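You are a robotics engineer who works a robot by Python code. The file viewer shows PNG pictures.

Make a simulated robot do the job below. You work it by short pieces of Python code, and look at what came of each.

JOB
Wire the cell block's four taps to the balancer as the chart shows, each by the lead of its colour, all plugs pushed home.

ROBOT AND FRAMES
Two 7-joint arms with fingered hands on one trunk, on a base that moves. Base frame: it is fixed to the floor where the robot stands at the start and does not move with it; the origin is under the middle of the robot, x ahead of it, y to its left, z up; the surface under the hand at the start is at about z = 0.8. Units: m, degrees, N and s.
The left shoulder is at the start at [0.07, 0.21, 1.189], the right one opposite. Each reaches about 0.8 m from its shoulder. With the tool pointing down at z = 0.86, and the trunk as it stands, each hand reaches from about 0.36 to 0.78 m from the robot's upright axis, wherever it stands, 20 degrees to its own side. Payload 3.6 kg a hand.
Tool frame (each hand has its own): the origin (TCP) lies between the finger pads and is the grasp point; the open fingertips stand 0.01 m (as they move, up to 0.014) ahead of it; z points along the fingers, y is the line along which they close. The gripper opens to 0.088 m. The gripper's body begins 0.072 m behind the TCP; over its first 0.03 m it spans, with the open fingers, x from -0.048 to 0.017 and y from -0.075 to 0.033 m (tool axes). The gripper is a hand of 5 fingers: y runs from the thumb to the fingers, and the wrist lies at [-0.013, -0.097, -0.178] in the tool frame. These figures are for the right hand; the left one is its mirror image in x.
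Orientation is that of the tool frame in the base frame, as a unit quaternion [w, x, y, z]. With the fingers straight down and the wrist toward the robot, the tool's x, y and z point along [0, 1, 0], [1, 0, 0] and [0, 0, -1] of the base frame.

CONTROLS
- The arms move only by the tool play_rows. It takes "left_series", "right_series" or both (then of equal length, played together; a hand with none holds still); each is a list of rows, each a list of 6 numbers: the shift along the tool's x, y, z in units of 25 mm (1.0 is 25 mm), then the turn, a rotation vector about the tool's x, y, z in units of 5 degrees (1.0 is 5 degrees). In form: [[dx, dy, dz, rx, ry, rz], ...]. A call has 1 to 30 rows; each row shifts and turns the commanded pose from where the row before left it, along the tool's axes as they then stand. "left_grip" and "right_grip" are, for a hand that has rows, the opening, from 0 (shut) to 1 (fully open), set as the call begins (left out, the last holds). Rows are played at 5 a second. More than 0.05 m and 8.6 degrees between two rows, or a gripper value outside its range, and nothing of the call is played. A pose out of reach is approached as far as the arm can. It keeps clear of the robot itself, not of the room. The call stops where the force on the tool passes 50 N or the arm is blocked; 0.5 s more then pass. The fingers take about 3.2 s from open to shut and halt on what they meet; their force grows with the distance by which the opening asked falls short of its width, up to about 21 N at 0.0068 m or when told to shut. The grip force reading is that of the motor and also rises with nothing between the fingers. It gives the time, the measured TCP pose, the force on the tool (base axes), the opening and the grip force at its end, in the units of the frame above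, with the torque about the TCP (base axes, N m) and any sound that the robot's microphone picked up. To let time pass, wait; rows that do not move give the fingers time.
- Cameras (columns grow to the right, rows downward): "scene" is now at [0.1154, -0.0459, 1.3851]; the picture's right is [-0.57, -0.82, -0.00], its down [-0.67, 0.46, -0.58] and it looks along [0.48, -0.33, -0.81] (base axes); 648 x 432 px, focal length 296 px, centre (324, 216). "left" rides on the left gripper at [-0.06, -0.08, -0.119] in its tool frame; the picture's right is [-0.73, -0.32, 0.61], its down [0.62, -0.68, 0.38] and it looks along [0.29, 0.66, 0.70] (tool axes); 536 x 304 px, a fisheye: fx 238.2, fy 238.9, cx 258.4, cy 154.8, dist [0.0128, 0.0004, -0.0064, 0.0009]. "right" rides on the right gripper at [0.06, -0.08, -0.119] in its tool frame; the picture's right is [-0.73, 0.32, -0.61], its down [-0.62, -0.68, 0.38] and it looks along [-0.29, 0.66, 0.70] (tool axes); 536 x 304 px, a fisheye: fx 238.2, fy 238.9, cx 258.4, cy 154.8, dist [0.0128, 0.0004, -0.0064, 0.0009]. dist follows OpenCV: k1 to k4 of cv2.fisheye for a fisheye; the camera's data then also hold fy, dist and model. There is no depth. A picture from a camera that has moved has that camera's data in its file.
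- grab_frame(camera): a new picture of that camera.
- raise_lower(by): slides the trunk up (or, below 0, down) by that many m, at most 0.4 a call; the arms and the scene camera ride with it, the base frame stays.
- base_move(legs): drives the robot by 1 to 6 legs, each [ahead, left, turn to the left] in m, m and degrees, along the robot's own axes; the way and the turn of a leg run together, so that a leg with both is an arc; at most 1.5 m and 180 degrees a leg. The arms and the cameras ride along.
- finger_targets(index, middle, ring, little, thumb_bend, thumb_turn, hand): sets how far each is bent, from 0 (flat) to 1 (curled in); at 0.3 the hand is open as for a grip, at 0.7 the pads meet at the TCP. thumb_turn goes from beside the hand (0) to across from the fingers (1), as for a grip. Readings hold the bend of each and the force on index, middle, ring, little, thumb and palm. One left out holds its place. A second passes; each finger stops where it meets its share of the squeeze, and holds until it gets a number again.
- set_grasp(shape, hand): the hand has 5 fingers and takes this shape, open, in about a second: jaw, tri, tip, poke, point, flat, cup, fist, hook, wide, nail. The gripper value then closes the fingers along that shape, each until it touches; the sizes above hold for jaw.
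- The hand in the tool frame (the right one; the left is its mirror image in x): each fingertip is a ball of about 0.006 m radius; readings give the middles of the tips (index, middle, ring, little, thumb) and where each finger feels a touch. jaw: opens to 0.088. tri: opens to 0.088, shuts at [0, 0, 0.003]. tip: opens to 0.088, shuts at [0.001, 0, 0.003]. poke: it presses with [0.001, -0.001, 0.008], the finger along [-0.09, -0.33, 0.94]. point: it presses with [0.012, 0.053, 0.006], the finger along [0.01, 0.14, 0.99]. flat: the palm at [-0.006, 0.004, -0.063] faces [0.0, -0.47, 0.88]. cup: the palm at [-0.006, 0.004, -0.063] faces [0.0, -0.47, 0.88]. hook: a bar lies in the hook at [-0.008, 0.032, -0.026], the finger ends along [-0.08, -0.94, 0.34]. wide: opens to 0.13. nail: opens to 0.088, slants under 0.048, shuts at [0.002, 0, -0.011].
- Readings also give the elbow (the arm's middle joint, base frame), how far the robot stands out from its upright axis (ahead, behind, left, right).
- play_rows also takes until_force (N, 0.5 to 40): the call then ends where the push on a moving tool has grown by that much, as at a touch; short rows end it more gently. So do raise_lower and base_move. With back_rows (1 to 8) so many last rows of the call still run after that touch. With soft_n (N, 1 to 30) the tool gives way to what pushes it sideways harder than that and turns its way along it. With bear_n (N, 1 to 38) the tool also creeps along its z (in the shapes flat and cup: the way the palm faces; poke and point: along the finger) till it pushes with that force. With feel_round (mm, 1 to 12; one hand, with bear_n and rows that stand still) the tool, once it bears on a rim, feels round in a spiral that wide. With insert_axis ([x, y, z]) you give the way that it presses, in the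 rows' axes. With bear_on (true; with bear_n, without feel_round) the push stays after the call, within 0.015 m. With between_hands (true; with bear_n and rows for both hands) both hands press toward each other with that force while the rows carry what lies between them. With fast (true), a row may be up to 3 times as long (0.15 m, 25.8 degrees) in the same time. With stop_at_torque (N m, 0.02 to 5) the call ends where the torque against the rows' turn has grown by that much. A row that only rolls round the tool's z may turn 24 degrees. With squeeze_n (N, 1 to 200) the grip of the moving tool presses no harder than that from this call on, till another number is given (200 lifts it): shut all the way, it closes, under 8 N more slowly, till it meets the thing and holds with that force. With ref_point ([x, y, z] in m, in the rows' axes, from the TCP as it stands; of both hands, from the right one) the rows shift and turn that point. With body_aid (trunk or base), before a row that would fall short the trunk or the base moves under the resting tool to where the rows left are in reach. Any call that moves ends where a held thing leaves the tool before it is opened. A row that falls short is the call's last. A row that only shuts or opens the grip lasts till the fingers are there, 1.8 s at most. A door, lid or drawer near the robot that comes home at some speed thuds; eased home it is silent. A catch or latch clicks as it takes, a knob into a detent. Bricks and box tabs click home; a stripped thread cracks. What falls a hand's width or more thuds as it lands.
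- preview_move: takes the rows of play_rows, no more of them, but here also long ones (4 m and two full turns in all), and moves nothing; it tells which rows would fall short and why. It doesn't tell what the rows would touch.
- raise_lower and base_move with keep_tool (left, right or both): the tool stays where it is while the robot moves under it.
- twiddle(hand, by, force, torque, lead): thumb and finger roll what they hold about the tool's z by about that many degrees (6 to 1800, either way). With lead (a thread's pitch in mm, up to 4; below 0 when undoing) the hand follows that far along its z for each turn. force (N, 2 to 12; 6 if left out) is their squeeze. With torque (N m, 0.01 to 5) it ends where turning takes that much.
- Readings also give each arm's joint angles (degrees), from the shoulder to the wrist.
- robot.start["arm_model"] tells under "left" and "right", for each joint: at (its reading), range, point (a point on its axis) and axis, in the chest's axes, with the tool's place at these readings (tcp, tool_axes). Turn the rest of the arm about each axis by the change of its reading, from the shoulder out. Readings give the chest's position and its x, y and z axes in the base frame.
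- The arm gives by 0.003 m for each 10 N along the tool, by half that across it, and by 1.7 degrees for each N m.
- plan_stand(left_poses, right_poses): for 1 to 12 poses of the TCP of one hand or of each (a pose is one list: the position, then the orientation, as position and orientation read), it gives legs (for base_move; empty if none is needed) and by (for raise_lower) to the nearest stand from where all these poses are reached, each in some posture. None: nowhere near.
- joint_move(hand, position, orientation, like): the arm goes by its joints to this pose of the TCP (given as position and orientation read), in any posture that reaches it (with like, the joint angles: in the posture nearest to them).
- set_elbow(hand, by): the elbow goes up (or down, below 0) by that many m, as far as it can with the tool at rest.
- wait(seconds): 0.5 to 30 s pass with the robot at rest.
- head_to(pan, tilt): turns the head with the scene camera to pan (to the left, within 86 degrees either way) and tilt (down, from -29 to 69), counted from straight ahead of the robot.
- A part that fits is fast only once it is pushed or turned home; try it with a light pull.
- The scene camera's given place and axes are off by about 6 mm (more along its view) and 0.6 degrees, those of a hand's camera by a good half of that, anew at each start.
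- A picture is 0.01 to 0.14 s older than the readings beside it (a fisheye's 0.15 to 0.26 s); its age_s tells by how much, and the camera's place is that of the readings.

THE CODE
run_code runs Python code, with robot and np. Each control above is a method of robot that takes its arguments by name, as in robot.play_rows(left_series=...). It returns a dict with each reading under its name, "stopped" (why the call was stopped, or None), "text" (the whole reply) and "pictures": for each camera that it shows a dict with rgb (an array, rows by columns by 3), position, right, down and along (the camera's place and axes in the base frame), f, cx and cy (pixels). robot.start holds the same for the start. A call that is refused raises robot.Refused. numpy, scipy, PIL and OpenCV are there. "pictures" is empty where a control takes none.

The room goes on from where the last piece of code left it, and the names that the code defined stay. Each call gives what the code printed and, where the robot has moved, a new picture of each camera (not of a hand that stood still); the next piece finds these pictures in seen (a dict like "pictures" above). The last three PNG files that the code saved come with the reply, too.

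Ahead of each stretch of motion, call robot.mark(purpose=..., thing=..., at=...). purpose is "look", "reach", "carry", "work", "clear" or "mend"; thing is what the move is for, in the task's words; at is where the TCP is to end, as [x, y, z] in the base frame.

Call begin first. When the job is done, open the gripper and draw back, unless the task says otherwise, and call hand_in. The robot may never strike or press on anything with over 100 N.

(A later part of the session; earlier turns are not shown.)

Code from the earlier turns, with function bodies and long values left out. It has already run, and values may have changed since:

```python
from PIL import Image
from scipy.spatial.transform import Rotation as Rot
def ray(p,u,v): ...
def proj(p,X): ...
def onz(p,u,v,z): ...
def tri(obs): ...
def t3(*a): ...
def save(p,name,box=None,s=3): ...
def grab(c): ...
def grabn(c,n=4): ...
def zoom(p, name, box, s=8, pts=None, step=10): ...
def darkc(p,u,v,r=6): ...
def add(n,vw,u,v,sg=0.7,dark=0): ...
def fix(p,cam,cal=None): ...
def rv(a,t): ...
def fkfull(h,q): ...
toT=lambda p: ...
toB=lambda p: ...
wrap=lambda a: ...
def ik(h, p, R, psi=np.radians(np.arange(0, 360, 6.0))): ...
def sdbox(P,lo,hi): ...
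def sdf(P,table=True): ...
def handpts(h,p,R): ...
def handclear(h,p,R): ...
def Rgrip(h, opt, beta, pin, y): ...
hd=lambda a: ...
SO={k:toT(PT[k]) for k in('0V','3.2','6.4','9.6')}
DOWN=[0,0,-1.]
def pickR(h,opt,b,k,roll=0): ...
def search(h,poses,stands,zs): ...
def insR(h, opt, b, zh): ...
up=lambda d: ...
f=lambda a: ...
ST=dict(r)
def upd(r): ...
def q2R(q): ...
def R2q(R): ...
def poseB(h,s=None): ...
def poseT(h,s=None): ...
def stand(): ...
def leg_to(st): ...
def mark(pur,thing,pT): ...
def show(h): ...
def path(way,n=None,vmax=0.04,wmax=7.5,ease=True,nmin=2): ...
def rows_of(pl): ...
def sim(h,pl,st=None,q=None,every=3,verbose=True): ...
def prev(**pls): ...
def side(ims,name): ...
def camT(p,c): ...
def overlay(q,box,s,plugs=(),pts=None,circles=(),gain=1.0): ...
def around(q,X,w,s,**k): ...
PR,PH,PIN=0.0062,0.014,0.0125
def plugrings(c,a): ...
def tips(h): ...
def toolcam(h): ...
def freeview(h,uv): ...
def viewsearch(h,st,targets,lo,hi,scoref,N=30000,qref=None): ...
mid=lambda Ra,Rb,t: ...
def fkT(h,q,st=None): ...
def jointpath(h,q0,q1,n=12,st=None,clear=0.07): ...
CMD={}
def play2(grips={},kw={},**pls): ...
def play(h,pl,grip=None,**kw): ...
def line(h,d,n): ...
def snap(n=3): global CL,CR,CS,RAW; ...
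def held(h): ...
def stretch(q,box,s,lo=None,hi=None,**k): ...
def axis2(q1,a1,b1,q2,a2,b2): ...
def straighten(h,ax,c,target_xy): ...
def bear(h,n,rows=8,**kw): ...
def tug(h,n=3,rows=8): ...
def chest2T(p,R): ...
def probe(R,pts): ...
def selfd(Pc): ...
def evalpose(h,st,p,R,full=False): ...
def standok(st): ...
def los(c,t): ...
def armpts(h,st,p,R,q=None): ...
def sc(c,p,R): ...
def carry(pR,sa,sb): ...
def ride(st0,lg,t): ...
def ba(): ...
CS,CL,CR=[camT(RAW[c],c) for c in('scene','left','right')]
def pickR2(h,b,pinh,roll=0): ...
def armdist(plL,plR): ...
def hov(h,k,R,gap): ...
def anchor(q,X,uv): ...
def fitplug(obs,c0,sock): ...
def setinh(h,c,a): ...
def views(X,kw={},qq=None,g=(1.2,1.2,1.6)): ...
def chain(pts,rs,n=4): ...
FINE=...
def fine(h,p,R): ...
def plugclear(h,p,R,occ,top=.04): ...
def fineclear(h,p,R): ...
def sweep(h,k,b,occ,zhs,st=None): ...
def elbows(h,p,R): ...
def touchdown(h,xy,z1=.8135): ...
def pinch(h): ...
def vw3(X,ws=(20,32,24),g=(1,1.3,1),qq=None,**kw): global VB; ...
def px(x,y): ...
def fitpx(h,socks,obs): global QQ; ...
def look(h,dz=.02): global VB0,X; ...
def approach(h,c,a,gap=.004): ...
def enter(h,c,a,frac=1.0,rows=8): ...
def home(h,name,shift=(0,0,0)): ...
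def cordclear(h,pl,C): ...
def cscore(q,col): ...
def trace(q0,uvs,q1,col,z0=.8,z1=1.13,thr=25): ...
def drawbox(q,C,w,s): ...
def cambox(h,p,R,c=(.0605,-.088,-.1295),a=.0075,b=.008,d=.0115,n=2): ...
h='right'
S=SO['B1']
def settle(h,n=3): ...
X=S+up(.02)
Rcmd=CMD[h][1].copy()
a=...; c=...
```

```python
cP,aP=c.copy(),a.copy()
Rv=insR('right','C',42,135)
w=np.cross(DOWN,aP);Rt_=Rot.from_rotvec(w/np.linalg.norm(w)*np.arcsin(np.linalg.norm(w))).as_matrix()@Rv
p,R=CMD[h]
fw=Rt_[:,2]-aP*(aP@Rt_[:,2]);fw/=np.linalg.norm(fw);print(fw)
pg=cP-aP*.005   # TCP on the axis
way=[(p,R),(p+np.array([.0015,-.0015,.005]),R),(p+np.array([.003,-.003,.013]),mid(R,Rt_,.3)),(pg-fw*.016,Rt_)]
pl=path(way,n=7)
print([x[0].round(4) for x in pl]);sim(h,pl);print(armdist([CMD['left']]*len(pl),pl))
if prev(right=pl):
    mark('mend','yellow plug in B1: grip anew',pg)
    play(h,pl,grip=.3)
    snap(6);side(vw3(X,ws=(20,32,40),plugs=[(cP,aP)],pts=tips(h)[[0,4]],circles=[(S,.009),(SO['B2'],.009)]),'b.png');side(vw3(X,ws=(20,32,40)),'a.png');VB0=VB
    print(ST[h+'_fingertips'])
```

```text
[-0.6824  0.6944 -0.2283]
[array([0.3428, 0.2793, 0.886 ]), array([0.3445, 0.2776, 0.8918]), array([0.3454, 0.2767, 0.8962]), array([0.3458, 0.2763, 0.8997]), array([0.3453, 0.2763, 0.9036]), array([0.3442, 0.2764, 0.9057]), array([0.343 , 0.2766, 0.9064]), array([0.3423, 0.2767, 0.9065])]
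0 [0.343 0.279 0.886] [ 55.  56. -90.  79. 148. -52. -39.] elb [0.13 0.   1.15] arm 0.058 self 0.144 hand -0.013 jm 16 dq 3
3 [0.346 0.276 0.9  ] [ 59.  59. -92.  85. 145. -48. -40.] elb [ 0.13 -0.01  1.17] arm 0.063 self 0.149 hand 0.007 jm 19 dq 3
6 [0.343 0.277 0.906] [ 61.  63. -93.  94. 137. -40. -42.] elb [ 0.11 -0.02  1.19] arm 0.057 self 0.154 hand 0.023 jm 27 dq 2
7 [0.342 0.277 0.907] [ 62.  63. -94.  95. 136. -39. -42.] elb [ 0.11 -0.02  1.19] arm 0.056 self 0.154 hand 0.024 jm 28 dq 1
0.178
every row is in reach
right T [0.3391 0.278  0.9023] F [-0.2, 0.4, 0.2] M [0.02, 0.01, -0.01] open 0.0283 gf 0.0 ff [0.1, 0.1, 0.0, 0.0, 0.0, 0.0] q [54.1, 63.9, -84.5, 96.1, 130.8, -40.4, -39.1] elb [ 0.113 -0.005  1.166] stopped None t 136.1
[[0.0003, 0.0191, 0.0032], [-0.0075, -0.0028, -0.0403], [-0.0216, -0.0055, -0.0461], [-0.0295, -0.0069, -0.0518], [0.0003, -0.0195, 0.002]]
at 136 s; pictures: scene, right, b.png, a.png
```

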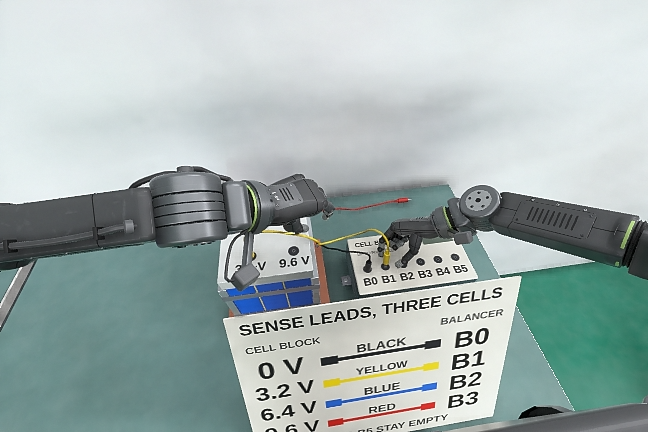

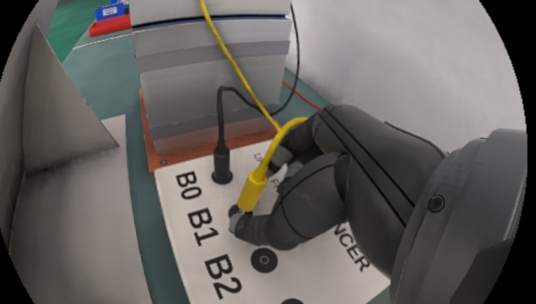

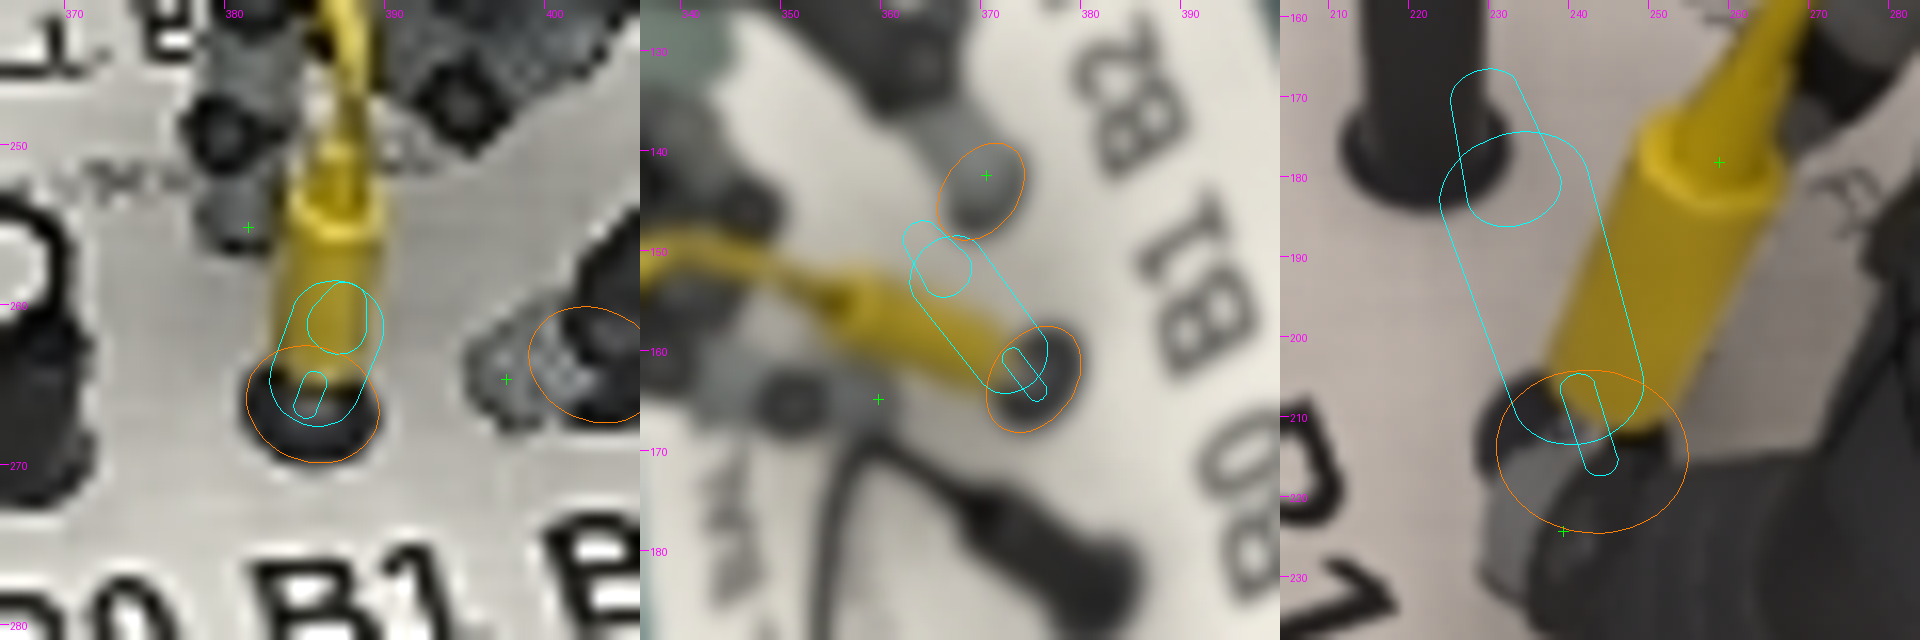

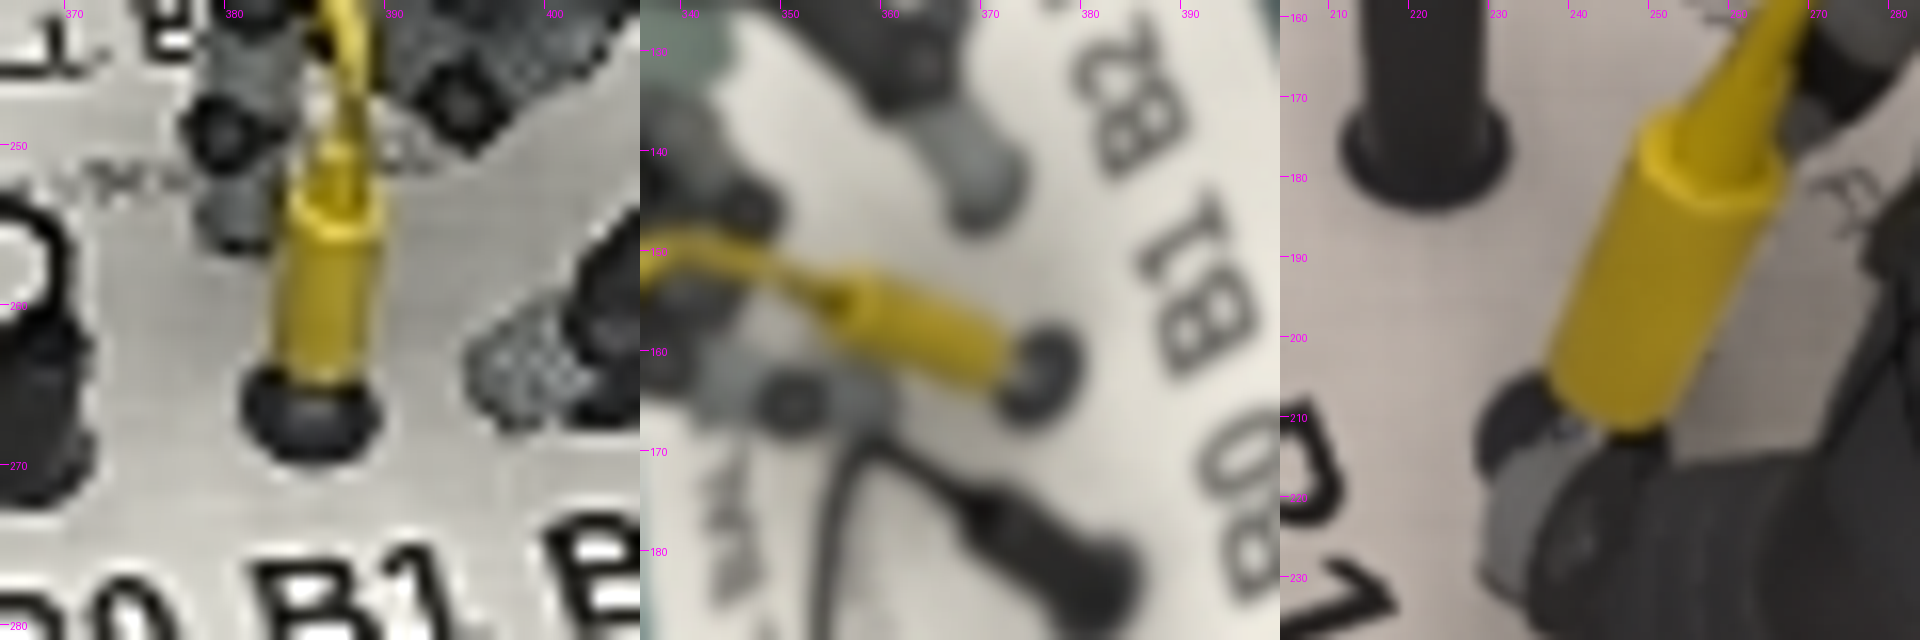

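```python
CMD[h]=(poseT(h)[0],CMD[h][1])
c,a=fitpx(h,[(310,412),(1039,377),(1572,447)],[(-PH,337,200,.3),(PH,324,343,.3),(-PH,855,308,.3),(PH,985,360,.3),(-PH,1713,157,.5),(PH,1611,382,.5)])
side(vw3(X,ws=(20,32,40),qq=QQ,plugs=[(c,a)],pts=tips(h)[[0,4]]),'b.png')
print((tips(h)[[0,4]]-S)*1e3)
side(vw3(S+up(.04),ws=(40,53,80)),'c.png')
print(CMD[h][1])
```

```text
res [-0.9 -0.8 -1.1 -0.9  0.6  0.7  0.8 -0.   0.2 -0.1  0.4  0.5  0.9 -0.1 -0.5]
centre-sock mm [ 6.7 -0.  23.9] axis [-0.237 -0.02  -0.971] tilt 13.8 tip-sock mm [ 0.4 -0.6 -1.8] sd [0.5 0.5]
(array([-0.0011,  0.0073,  0.0035]), array([-0.4174, -0.251 ,  0.8733]))
[[ 14.1316   9.0503  25.8555]
 [-12.2791 -19.0595  23.9292]]
[[-0.615   0.6992 -0.3646]
 [ 0.5463  0.7112  0.4425]
 [ 0.5687  0.073  -0.8193]]
at 136 s; pictures: b.png, c.png
```

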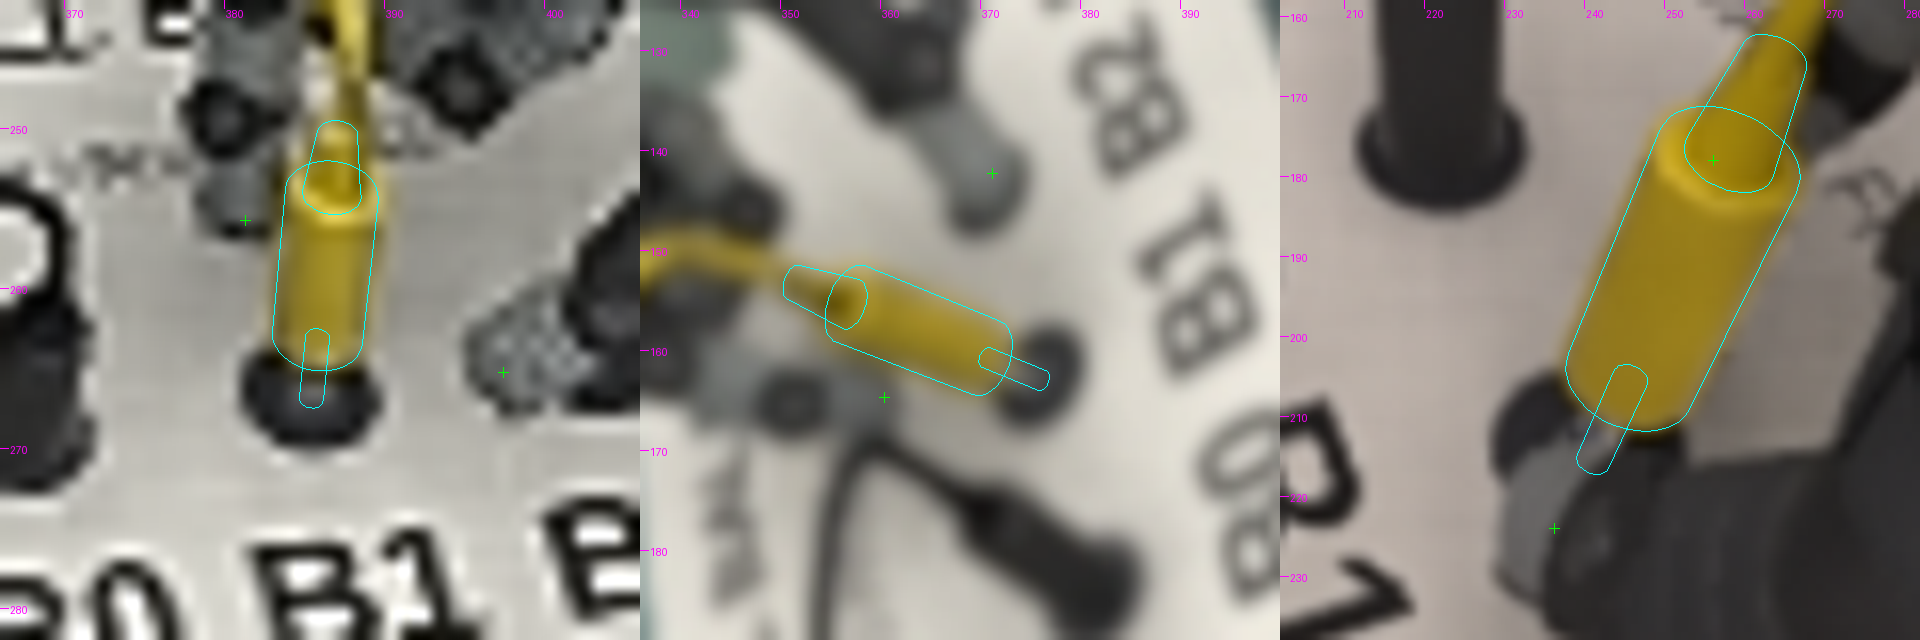

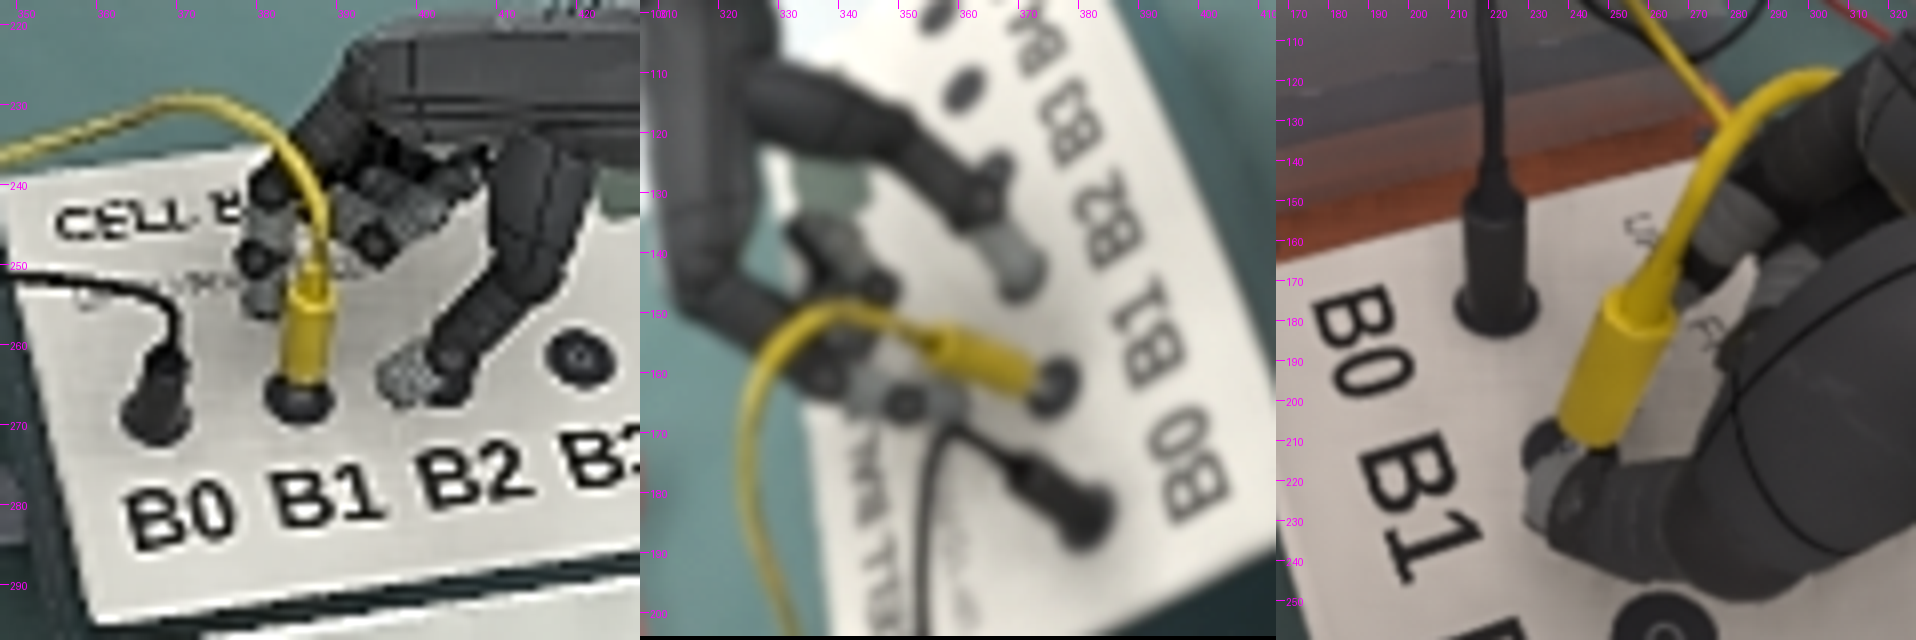

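```python
p,R=CMD[h]
Rv=insR('right','C',38,135)
pt=S+np.array([.0035,-.0028,.028])-Rv@np.array([.0003,0,.0024])
pl=path([(p,R),(pt,Rv)],n=5)
play(h,pl)
snap(6);side(vw3(X,ws=(20,32,40),plugs=[(c,a)],pts=tips(h)[[0,4]],circles=[(S,.009),(SO['B0'],.009)]),'b.png');side(vw3(X,ws=(20,32,40)),'a.png');VB0=VB
print((tips(h)[[0,4]]-S)*1e3)
```

```text
right T [0.3409 0.2795 0.9056] F [-1.0, 0.3, -0.4] M [0.04, 0.03, -0.03] open 0.0283 gf 0.1 ff [0.0, 0.0, 0.0, 0.1, 0.0, 0.0] q [51.4, 57.3, -81.3, 82.0, 142.9, -56.0, -39.3] elb [0.133 0.014 1.143] stopped None t 137.6
[[ 15.6501  10.7977  28.5247]
 [-10.9353 -17.208   29.0706]]
at 138 s; pictures: scene, right, b.png, a.png
```

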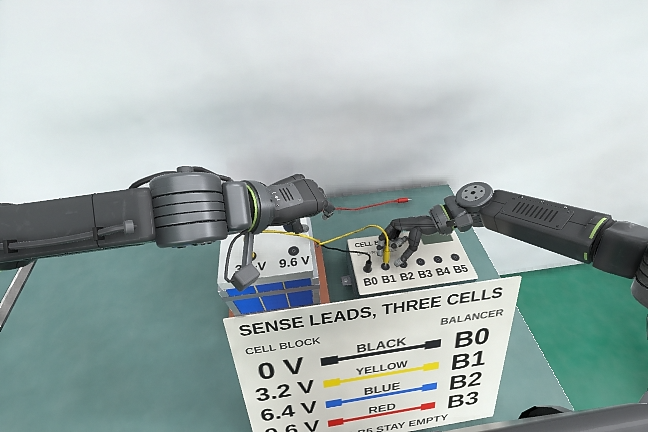

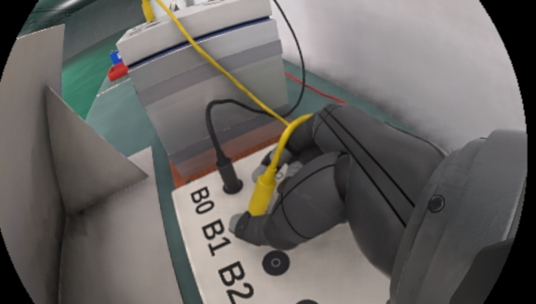

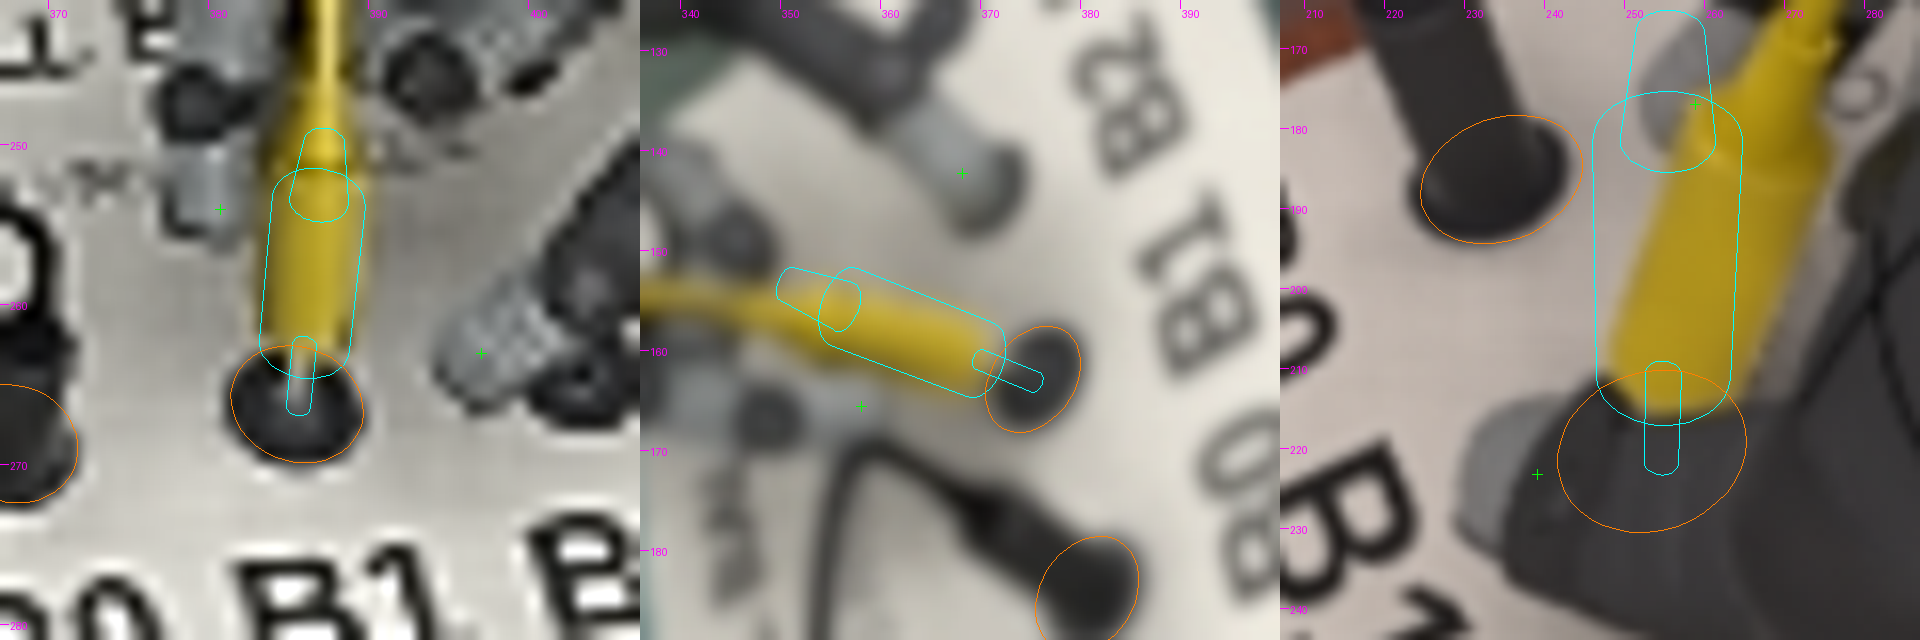

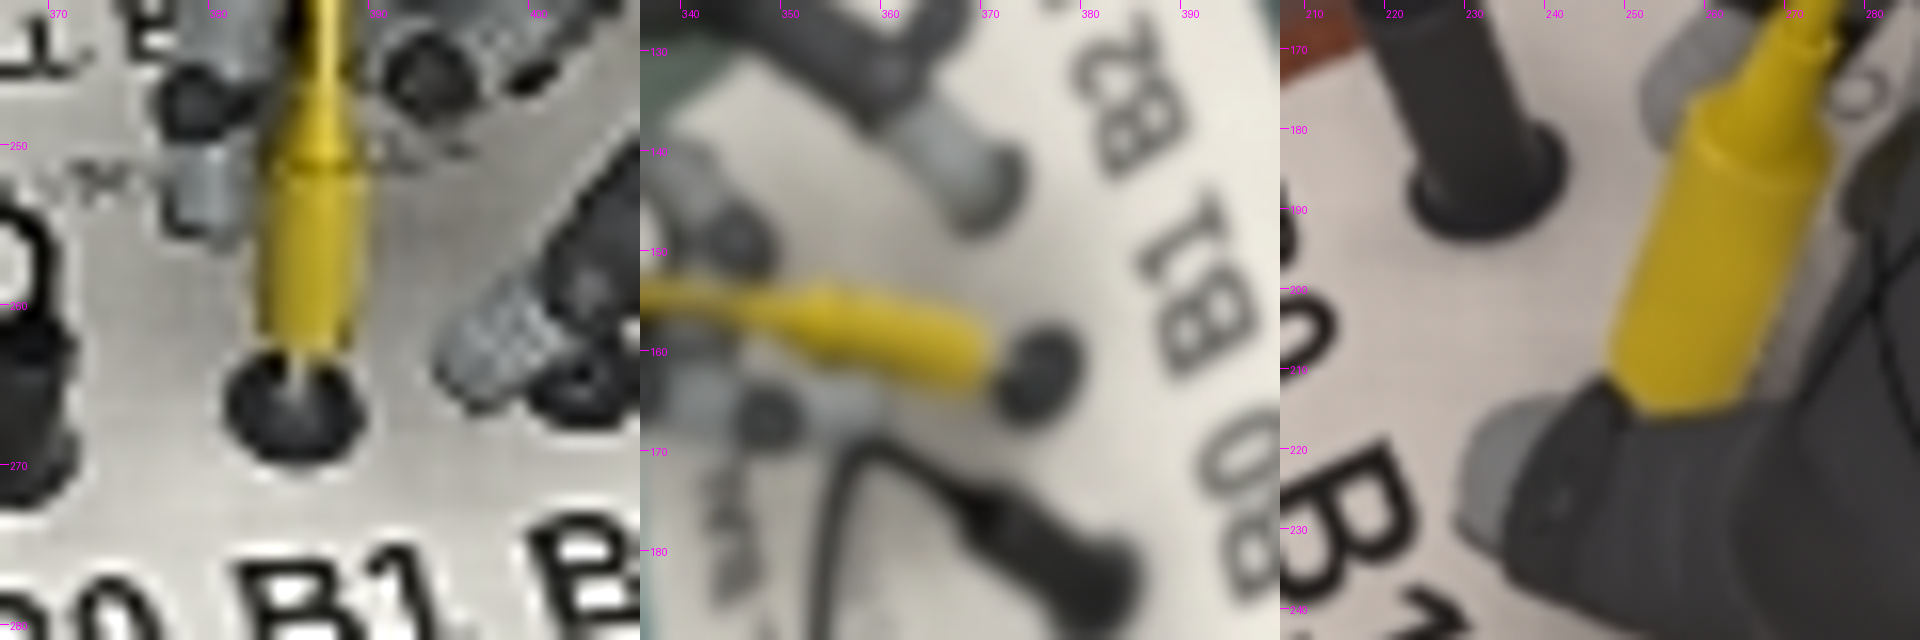

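```python
c,a=fitpx(h,[(294,412),(1038,377),(1638,453)],[(-PH,317,160,.3),(PH,305,320,.3),(-PH,815,322,.3),(PH,965,358,.3),(-PH,1757,140,.5),(PH,1672,378,.5)])
side(vw3(X,ws=(20,32,40),qq=QQ,plugs=[(c,a)],pts=tips(h)[[0,4]]),'b.png')
side(vw3(S+up(.04),ws=(40,53,80)),'c.png')
print(FINE.round(4))
```

```text
res [ 0.2 -0.2  0.1 -1.3 -0.   0.4  0.1 -0.7 -0.1  0.4  0.2  0.7  0.2 -0.2 -0.1]
centre-sock mm [11.8 -1.9 23.4] axis [-0.438  0.043 -0.898] tilt 26.1 tip-sock mm [ 0.2 -0.8 -0.4] sd [0.5 0.6]
(array([-0.0066,  0.0065,  0.0011]), array([-0.4981, -0.2791,  0.821 ]))
[[ 0.      0.016   0.0025  0.006 ]
 [ 0.0005  0.019  -0.0014  0.0062]
 [ 0.001   0.022  -0.0052  0.0065]
 [ 0.0015  0.025  -0.0091  0.0068]
 [ 0.002   0.028  -0.013   0.007 ]
 [ 0.0028  0.029  -0.0188  0.0072]
 [ 0.0035  0.03   -0.0245  0.0075]
 [ 0.0042  0.031  -0.0302  0.0078]
 [ 0.005   0.032  -0.036   0.008 ]
 [ 0.0058  0.0275 -0.044   0.009 ]
 [ 0.0065  0.023  -0.052   0.01  ]
 [ 0.0072  0.0185 -0.06    0.011 ]
 [ 0.008   0.014  -0.068   0.012 ]
 [ 0.     -0.015   0.002   0.007 ]
 [ 0.     -0.017  -0.0028  0.0072]
 [ 0.     -0.019  -0.0075  0.0075]
 [ 0.     -0.021  -0.0122  0.0078]
 [ 0.     -0.023  -0.017   0.008 ]
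 [ 0.     -0.0268 -0.0228  0.0085]
 [ 0.     -0.0305 -0.0285  0.009 ]
 [ 0.     -0.0342 -0.0342  0.0095]
 [ 0.     -0.038  -0.04    0.01  ]
 [ 0.     -0.036  -0.0488  0.0118]
 [ 0.     -0.034  -0.0575  0.0135]
 [ 0.     -0.032  -0.0662  0.0152]
 [ 0.     -0.03   -0.075   0.017 ]
 [-0.007  -0.002  -0.048   0.006 ]
 [-0.0075 -0.0008 -0.043   0.0062]
 [-0.008   0.0005 -0.038   0.0065]
 [-0.0085  0.0018 -0.033   0.0068]
 [-0.009   0.003  -0.028   0.007 ]
 [-0.0092  0.0078 -0.028   0.0072]
 [-0.0095  0.0125 -0.028   0.0075]
 [-0.0098  0.0173 -0.028   0.0078]
 [-0.01    0.022  -0.028   0.008 ]
 [-0.01    0.0205 -0.0375  0.009 ]
 [-0.01    0.019  -0.047   0.01  ]
 [-0.01    0.0175 -0.0565  0.011 ]
 [-0.01    0.016  -0.066   0.012 ]
 [-0.021  -0.005  -0.054   0.006 ]
 [-0.0217 -0.004  -0.049   0.0062]
 [-0.0225 -0.003  -0.044   0.0065]
 [-0.0233 -0.002  -0.039   0.0068]
 [-0.024  -0.001  -0.034   0.007 ]
 [-0.0248  0.0035 -0.0335  0.0072]
 [-0.0255  0.008  -0.033   0.0075]
 [-0.0262  0.0125 -0.0325  0.0078]
 [-0.027   0.017  -0.032   0.008 ]
 [-0.0265  0.016  -0.041   0.009 ]
 [-0.026   0.015  -0.05    0.01  ]
 [-0.0255  0.014  -0.059   0.011 ]
 [-0.025   0.013  -0.068   0.012 ]
 [-0.03   -0.006  -0.058   0.006 ]
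 [-0.0312 -0.0055 -0.0538  0.0062]
 [-0.0325 -0.005  -0.0495  0.0065]
 [-0.0338 -0.0045 -0.0452  0.0068]
 [-0.035  -0.004  -0.041   0.007 ]
 [-0.036  -0.0005 -0.0408  0.0072]
 [-0.037   0.003  -0.0405  0.0075]
 [-0.038   0.0065 -0.0402  0.0078]
 [-0.039   0.01   -0.04    0.008 ]
 [-0.0385  0.0095 -0.0482  0.0088]
 [-0.038   0.009  -0.0565  0.0095]
 [-0.0375  0.0085 -0.0647  0.0102]
 [-0.037   0.008  -0.073   0.011 ]
 [ 0.     -0.015  -0.088   0.02  ]
 [-0.028  -0.015  -0.088   0.02  ]
 [-0.013  -0.04   -0.105   0.033 ]
 [-0.013  -0.055  -0.122   0.035 ]
 [-0.013  -0.072  -0.145   0.035 ]
 [-0.013  -0.097  -0.178   0.045 ]
 [ 0.063  -0.086  -0.126   0.018 ]
 [ 0.04   -0.08   -0.132   0.01  ]]
at 138 s; pictures: b.png, c.png
```

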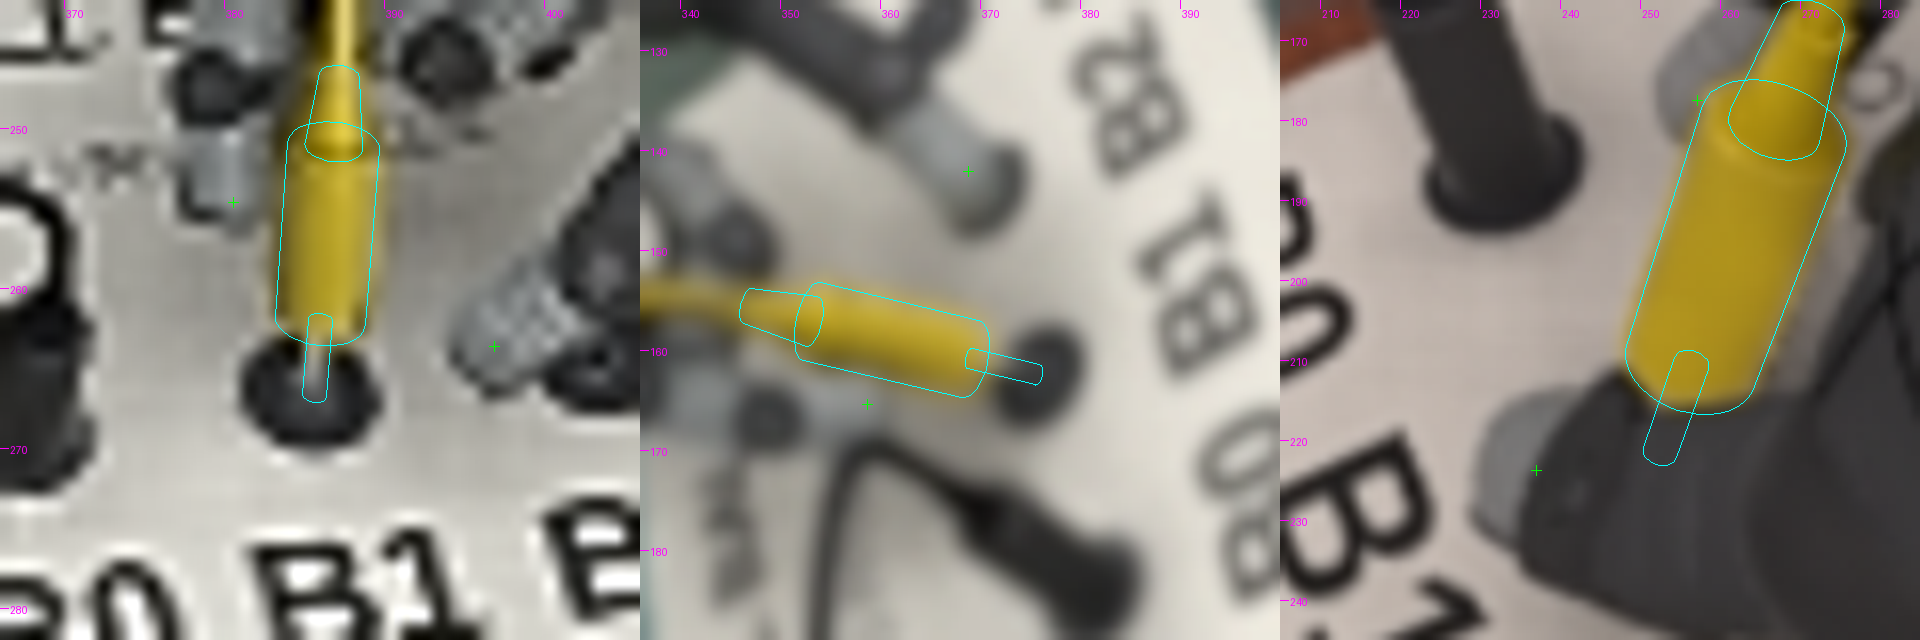

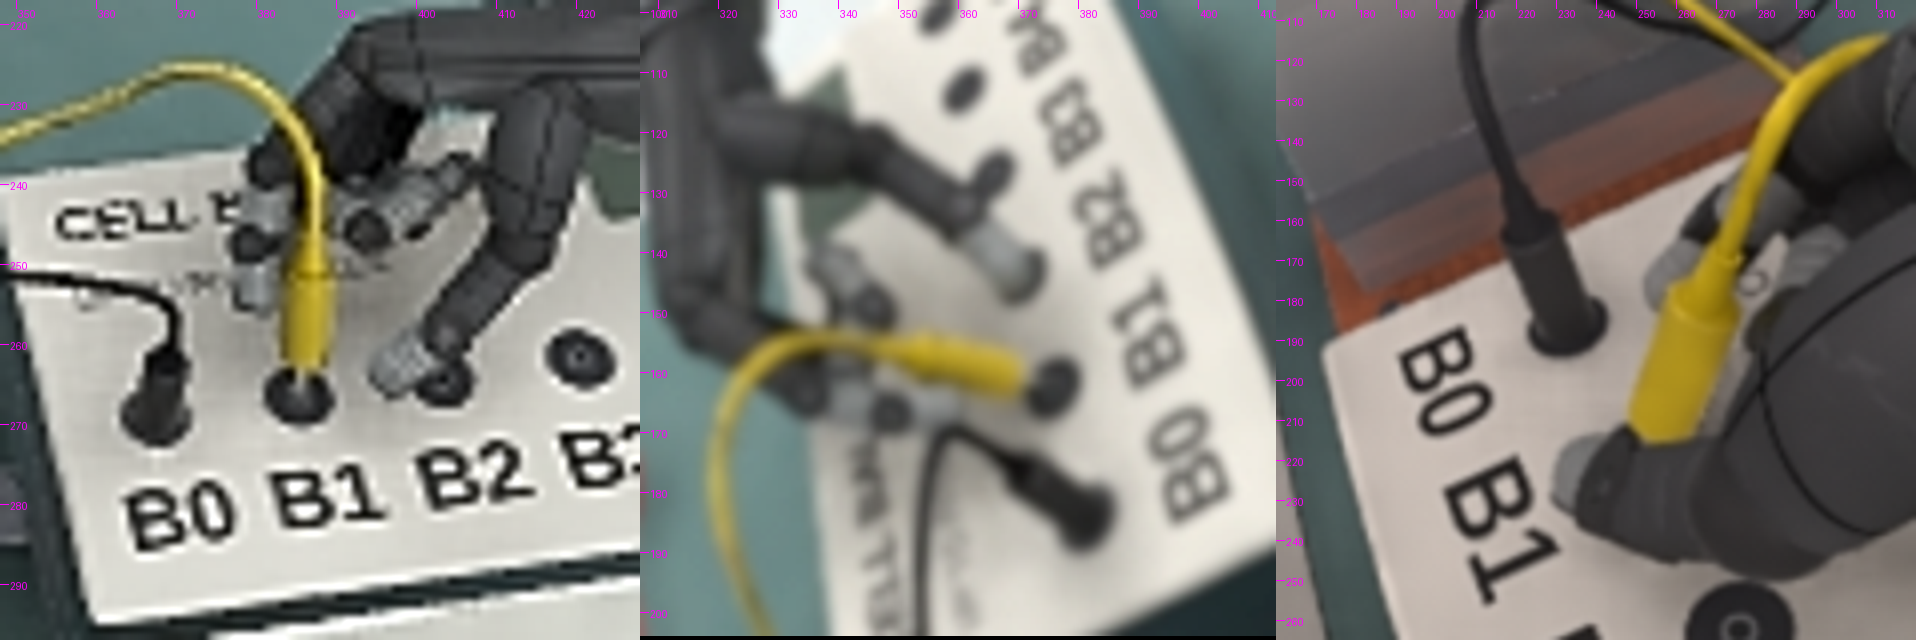

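```python
VBc=VB
def pxc(x,y):
    for i in(2,1,0):
        x0,box,s=VBc[i]
        if x>=x0:return box[0]+(x-x0)/s,box[1]+y/s
from scipy.interpolate import splprep,splev
def dens(P,n=200):
    P=np.array(P,float);t,_=splprep(P.T,s=0,k=2);return np.array(splev(np.linspace(0,1,n),t)).T
A_=[pxc(*x) for x in [(313,230),(315,190),(305,145),(280,105),(245,77),(200,67),(150,75),(100,97),(0,135)]]
B_=dens([pxc(*x) for x in [(900,349),(850,342),(800,342),(765,358),(740,385),(722,425),(717,470),(722,530),(735,590),(752,638)]])
C_=dens([pxc(*x) for x in [(1725,260),(1745,200),(1760,150),(1778,108),(1820,62),(1885,42)]])
p,R=poseT(h)
for u,v in A_:
    o,d=ray(QQ[0],u,v)
    for q,BB in ((QQ[1],B_),(QQ[2],C_)):
        ts=np.linspace(.5,.8,601);P=o+ts[:,None]*d/np.linalg.norm(d);uv=proj(q,P)
        D=np.linalg.norm(uv[:,None]-BB[None],axis=2).min(1);i=np.nanargmin(D)
        t=R.T@(P[i]-p);F=FINE[:13].copy();F[:9,1]+=.003
        print(((P[i]-S)*1e3).round(0),'err %.1f'%D[i],'tool',(t*1e3).round(0),'clear %.1f'%((np.linalg.norm(F[:,:3]-t,axis=1)-F[:,3]).min()*1e3),end=' | ')
    print()
Image.fromarray(CL['rgb']).resize((1072,608)).save('a.png')
```

```text
[24. -3. 48.] err 0.1 tool [  6.  15. -21.] clear 9.9 | [25. -3. 47.] err 0.3 tool [  5.  16. -21.] clear 9.4 | 
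[31. -4. 57.] err 0.1 tool [  9.  20. -31.] clear 6.9 | [30. -3. 58.] err 0.3 tool [ 11.  19. -31.] clear 7.5 | 
[40. -3. 64.] err 0.0 tool [ 12.  27. -40.] clear -1.9 | [38. -1. 68.] err 0.3 tool [ 16.  26. -40.] clear 2.0 | 
[53.  1. 65.] err 0.1 tool [  8.  39. -46.] clear 2.6 | [51.  2. 68.] err 0.3 tool [ 12.  38. -46.] clear 3.4 | 
[70.  4. 55.] err 0.0 tool [ -5.  53. -47.] clear 15.7 | [64.  7. 64.] err 5.5 tool [  5.  51. -48.] clear 11.9 | 
[90. 10. 34.] err 0.1 tool [-29.  71. -42.] clear 41.3 | [73. 17. 58.] err 9.6 tool [  1.  64. -44.] clear 22.5 | 
[104.  18.  13.] err 0.0 tool [-48.  87. -32.] clear 66.1 | [80. 28. 48.] err 6.8 tool [ -5.  77. -35.] clear 34.9 | 
[73. 44. 50.] err 0.0 tool [  7.  83. -24.] clear 41.7 | [83. 40. 36.] err 0.1 tool [-11.  88. -22.] clear 48.4 | 
[46. 79. 79.] err 0.3 tool [56. 89. -7.] clear 71.1 | [87. 67. 17.] err 0.2 tool [-16. 109.   2.] clear 74.8 |
at 138 s; pictures: a.png
```

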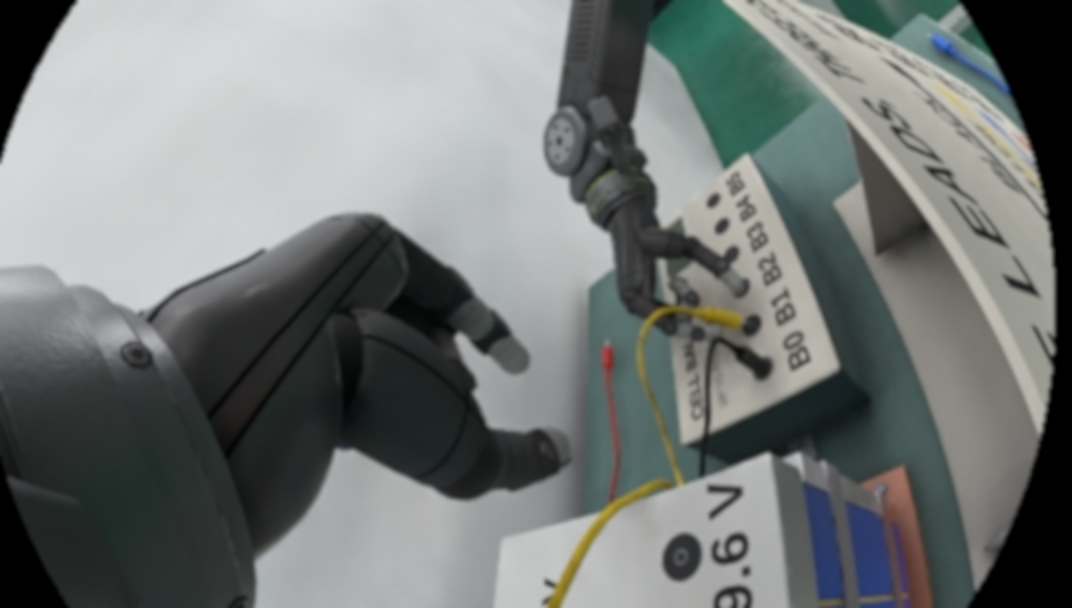

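```python
p,R=CMD[h];k=np.array([.013,.032,-.043])
R2=R@Rot.from_rotvec([0,-np.radians(6.8),0]).as_matrix();p2=p+R@k-R2@k
play(h,path([(p,R),(p2,R2)],n=3))
snap(6);side(vw3(X,ws=(20,32,40),plugs=[(c,a)],pts=tips(h)[[0,4]],circles=[(S,.009),(SO['B0'],.009)]),'b.png');side(vw3(X,ws=(20,32,40)),'a.png');VB0=VB
side([around(CR,SO['B2'],30,10,circles=[(SO['B2'],.009)])],'c.png')
print((tips(h)[[0,4]]-S)*1e3)
```

```text
right T [0.3449 0.2768 0.9012] F [-0.1, 0.0, -1.1] M [0.02, 0.02, -0.02] open 0.0283 gf 0.1 ff [0.0, 0.0, 0.1, 0.1, 0.1, 0.0] q [53.1, 59.1, -82.4, 86.1, 137.0, -51.0, -37.6] elb [0.13  0.007 1.151] stopped None t 138.8
[[ 19.7955   7.9633  23.7504]
 [ -6.8435 -19.9857  24.538 ]]
at 139 s; pictures: scene, right, b.png, a.png, c.png
```

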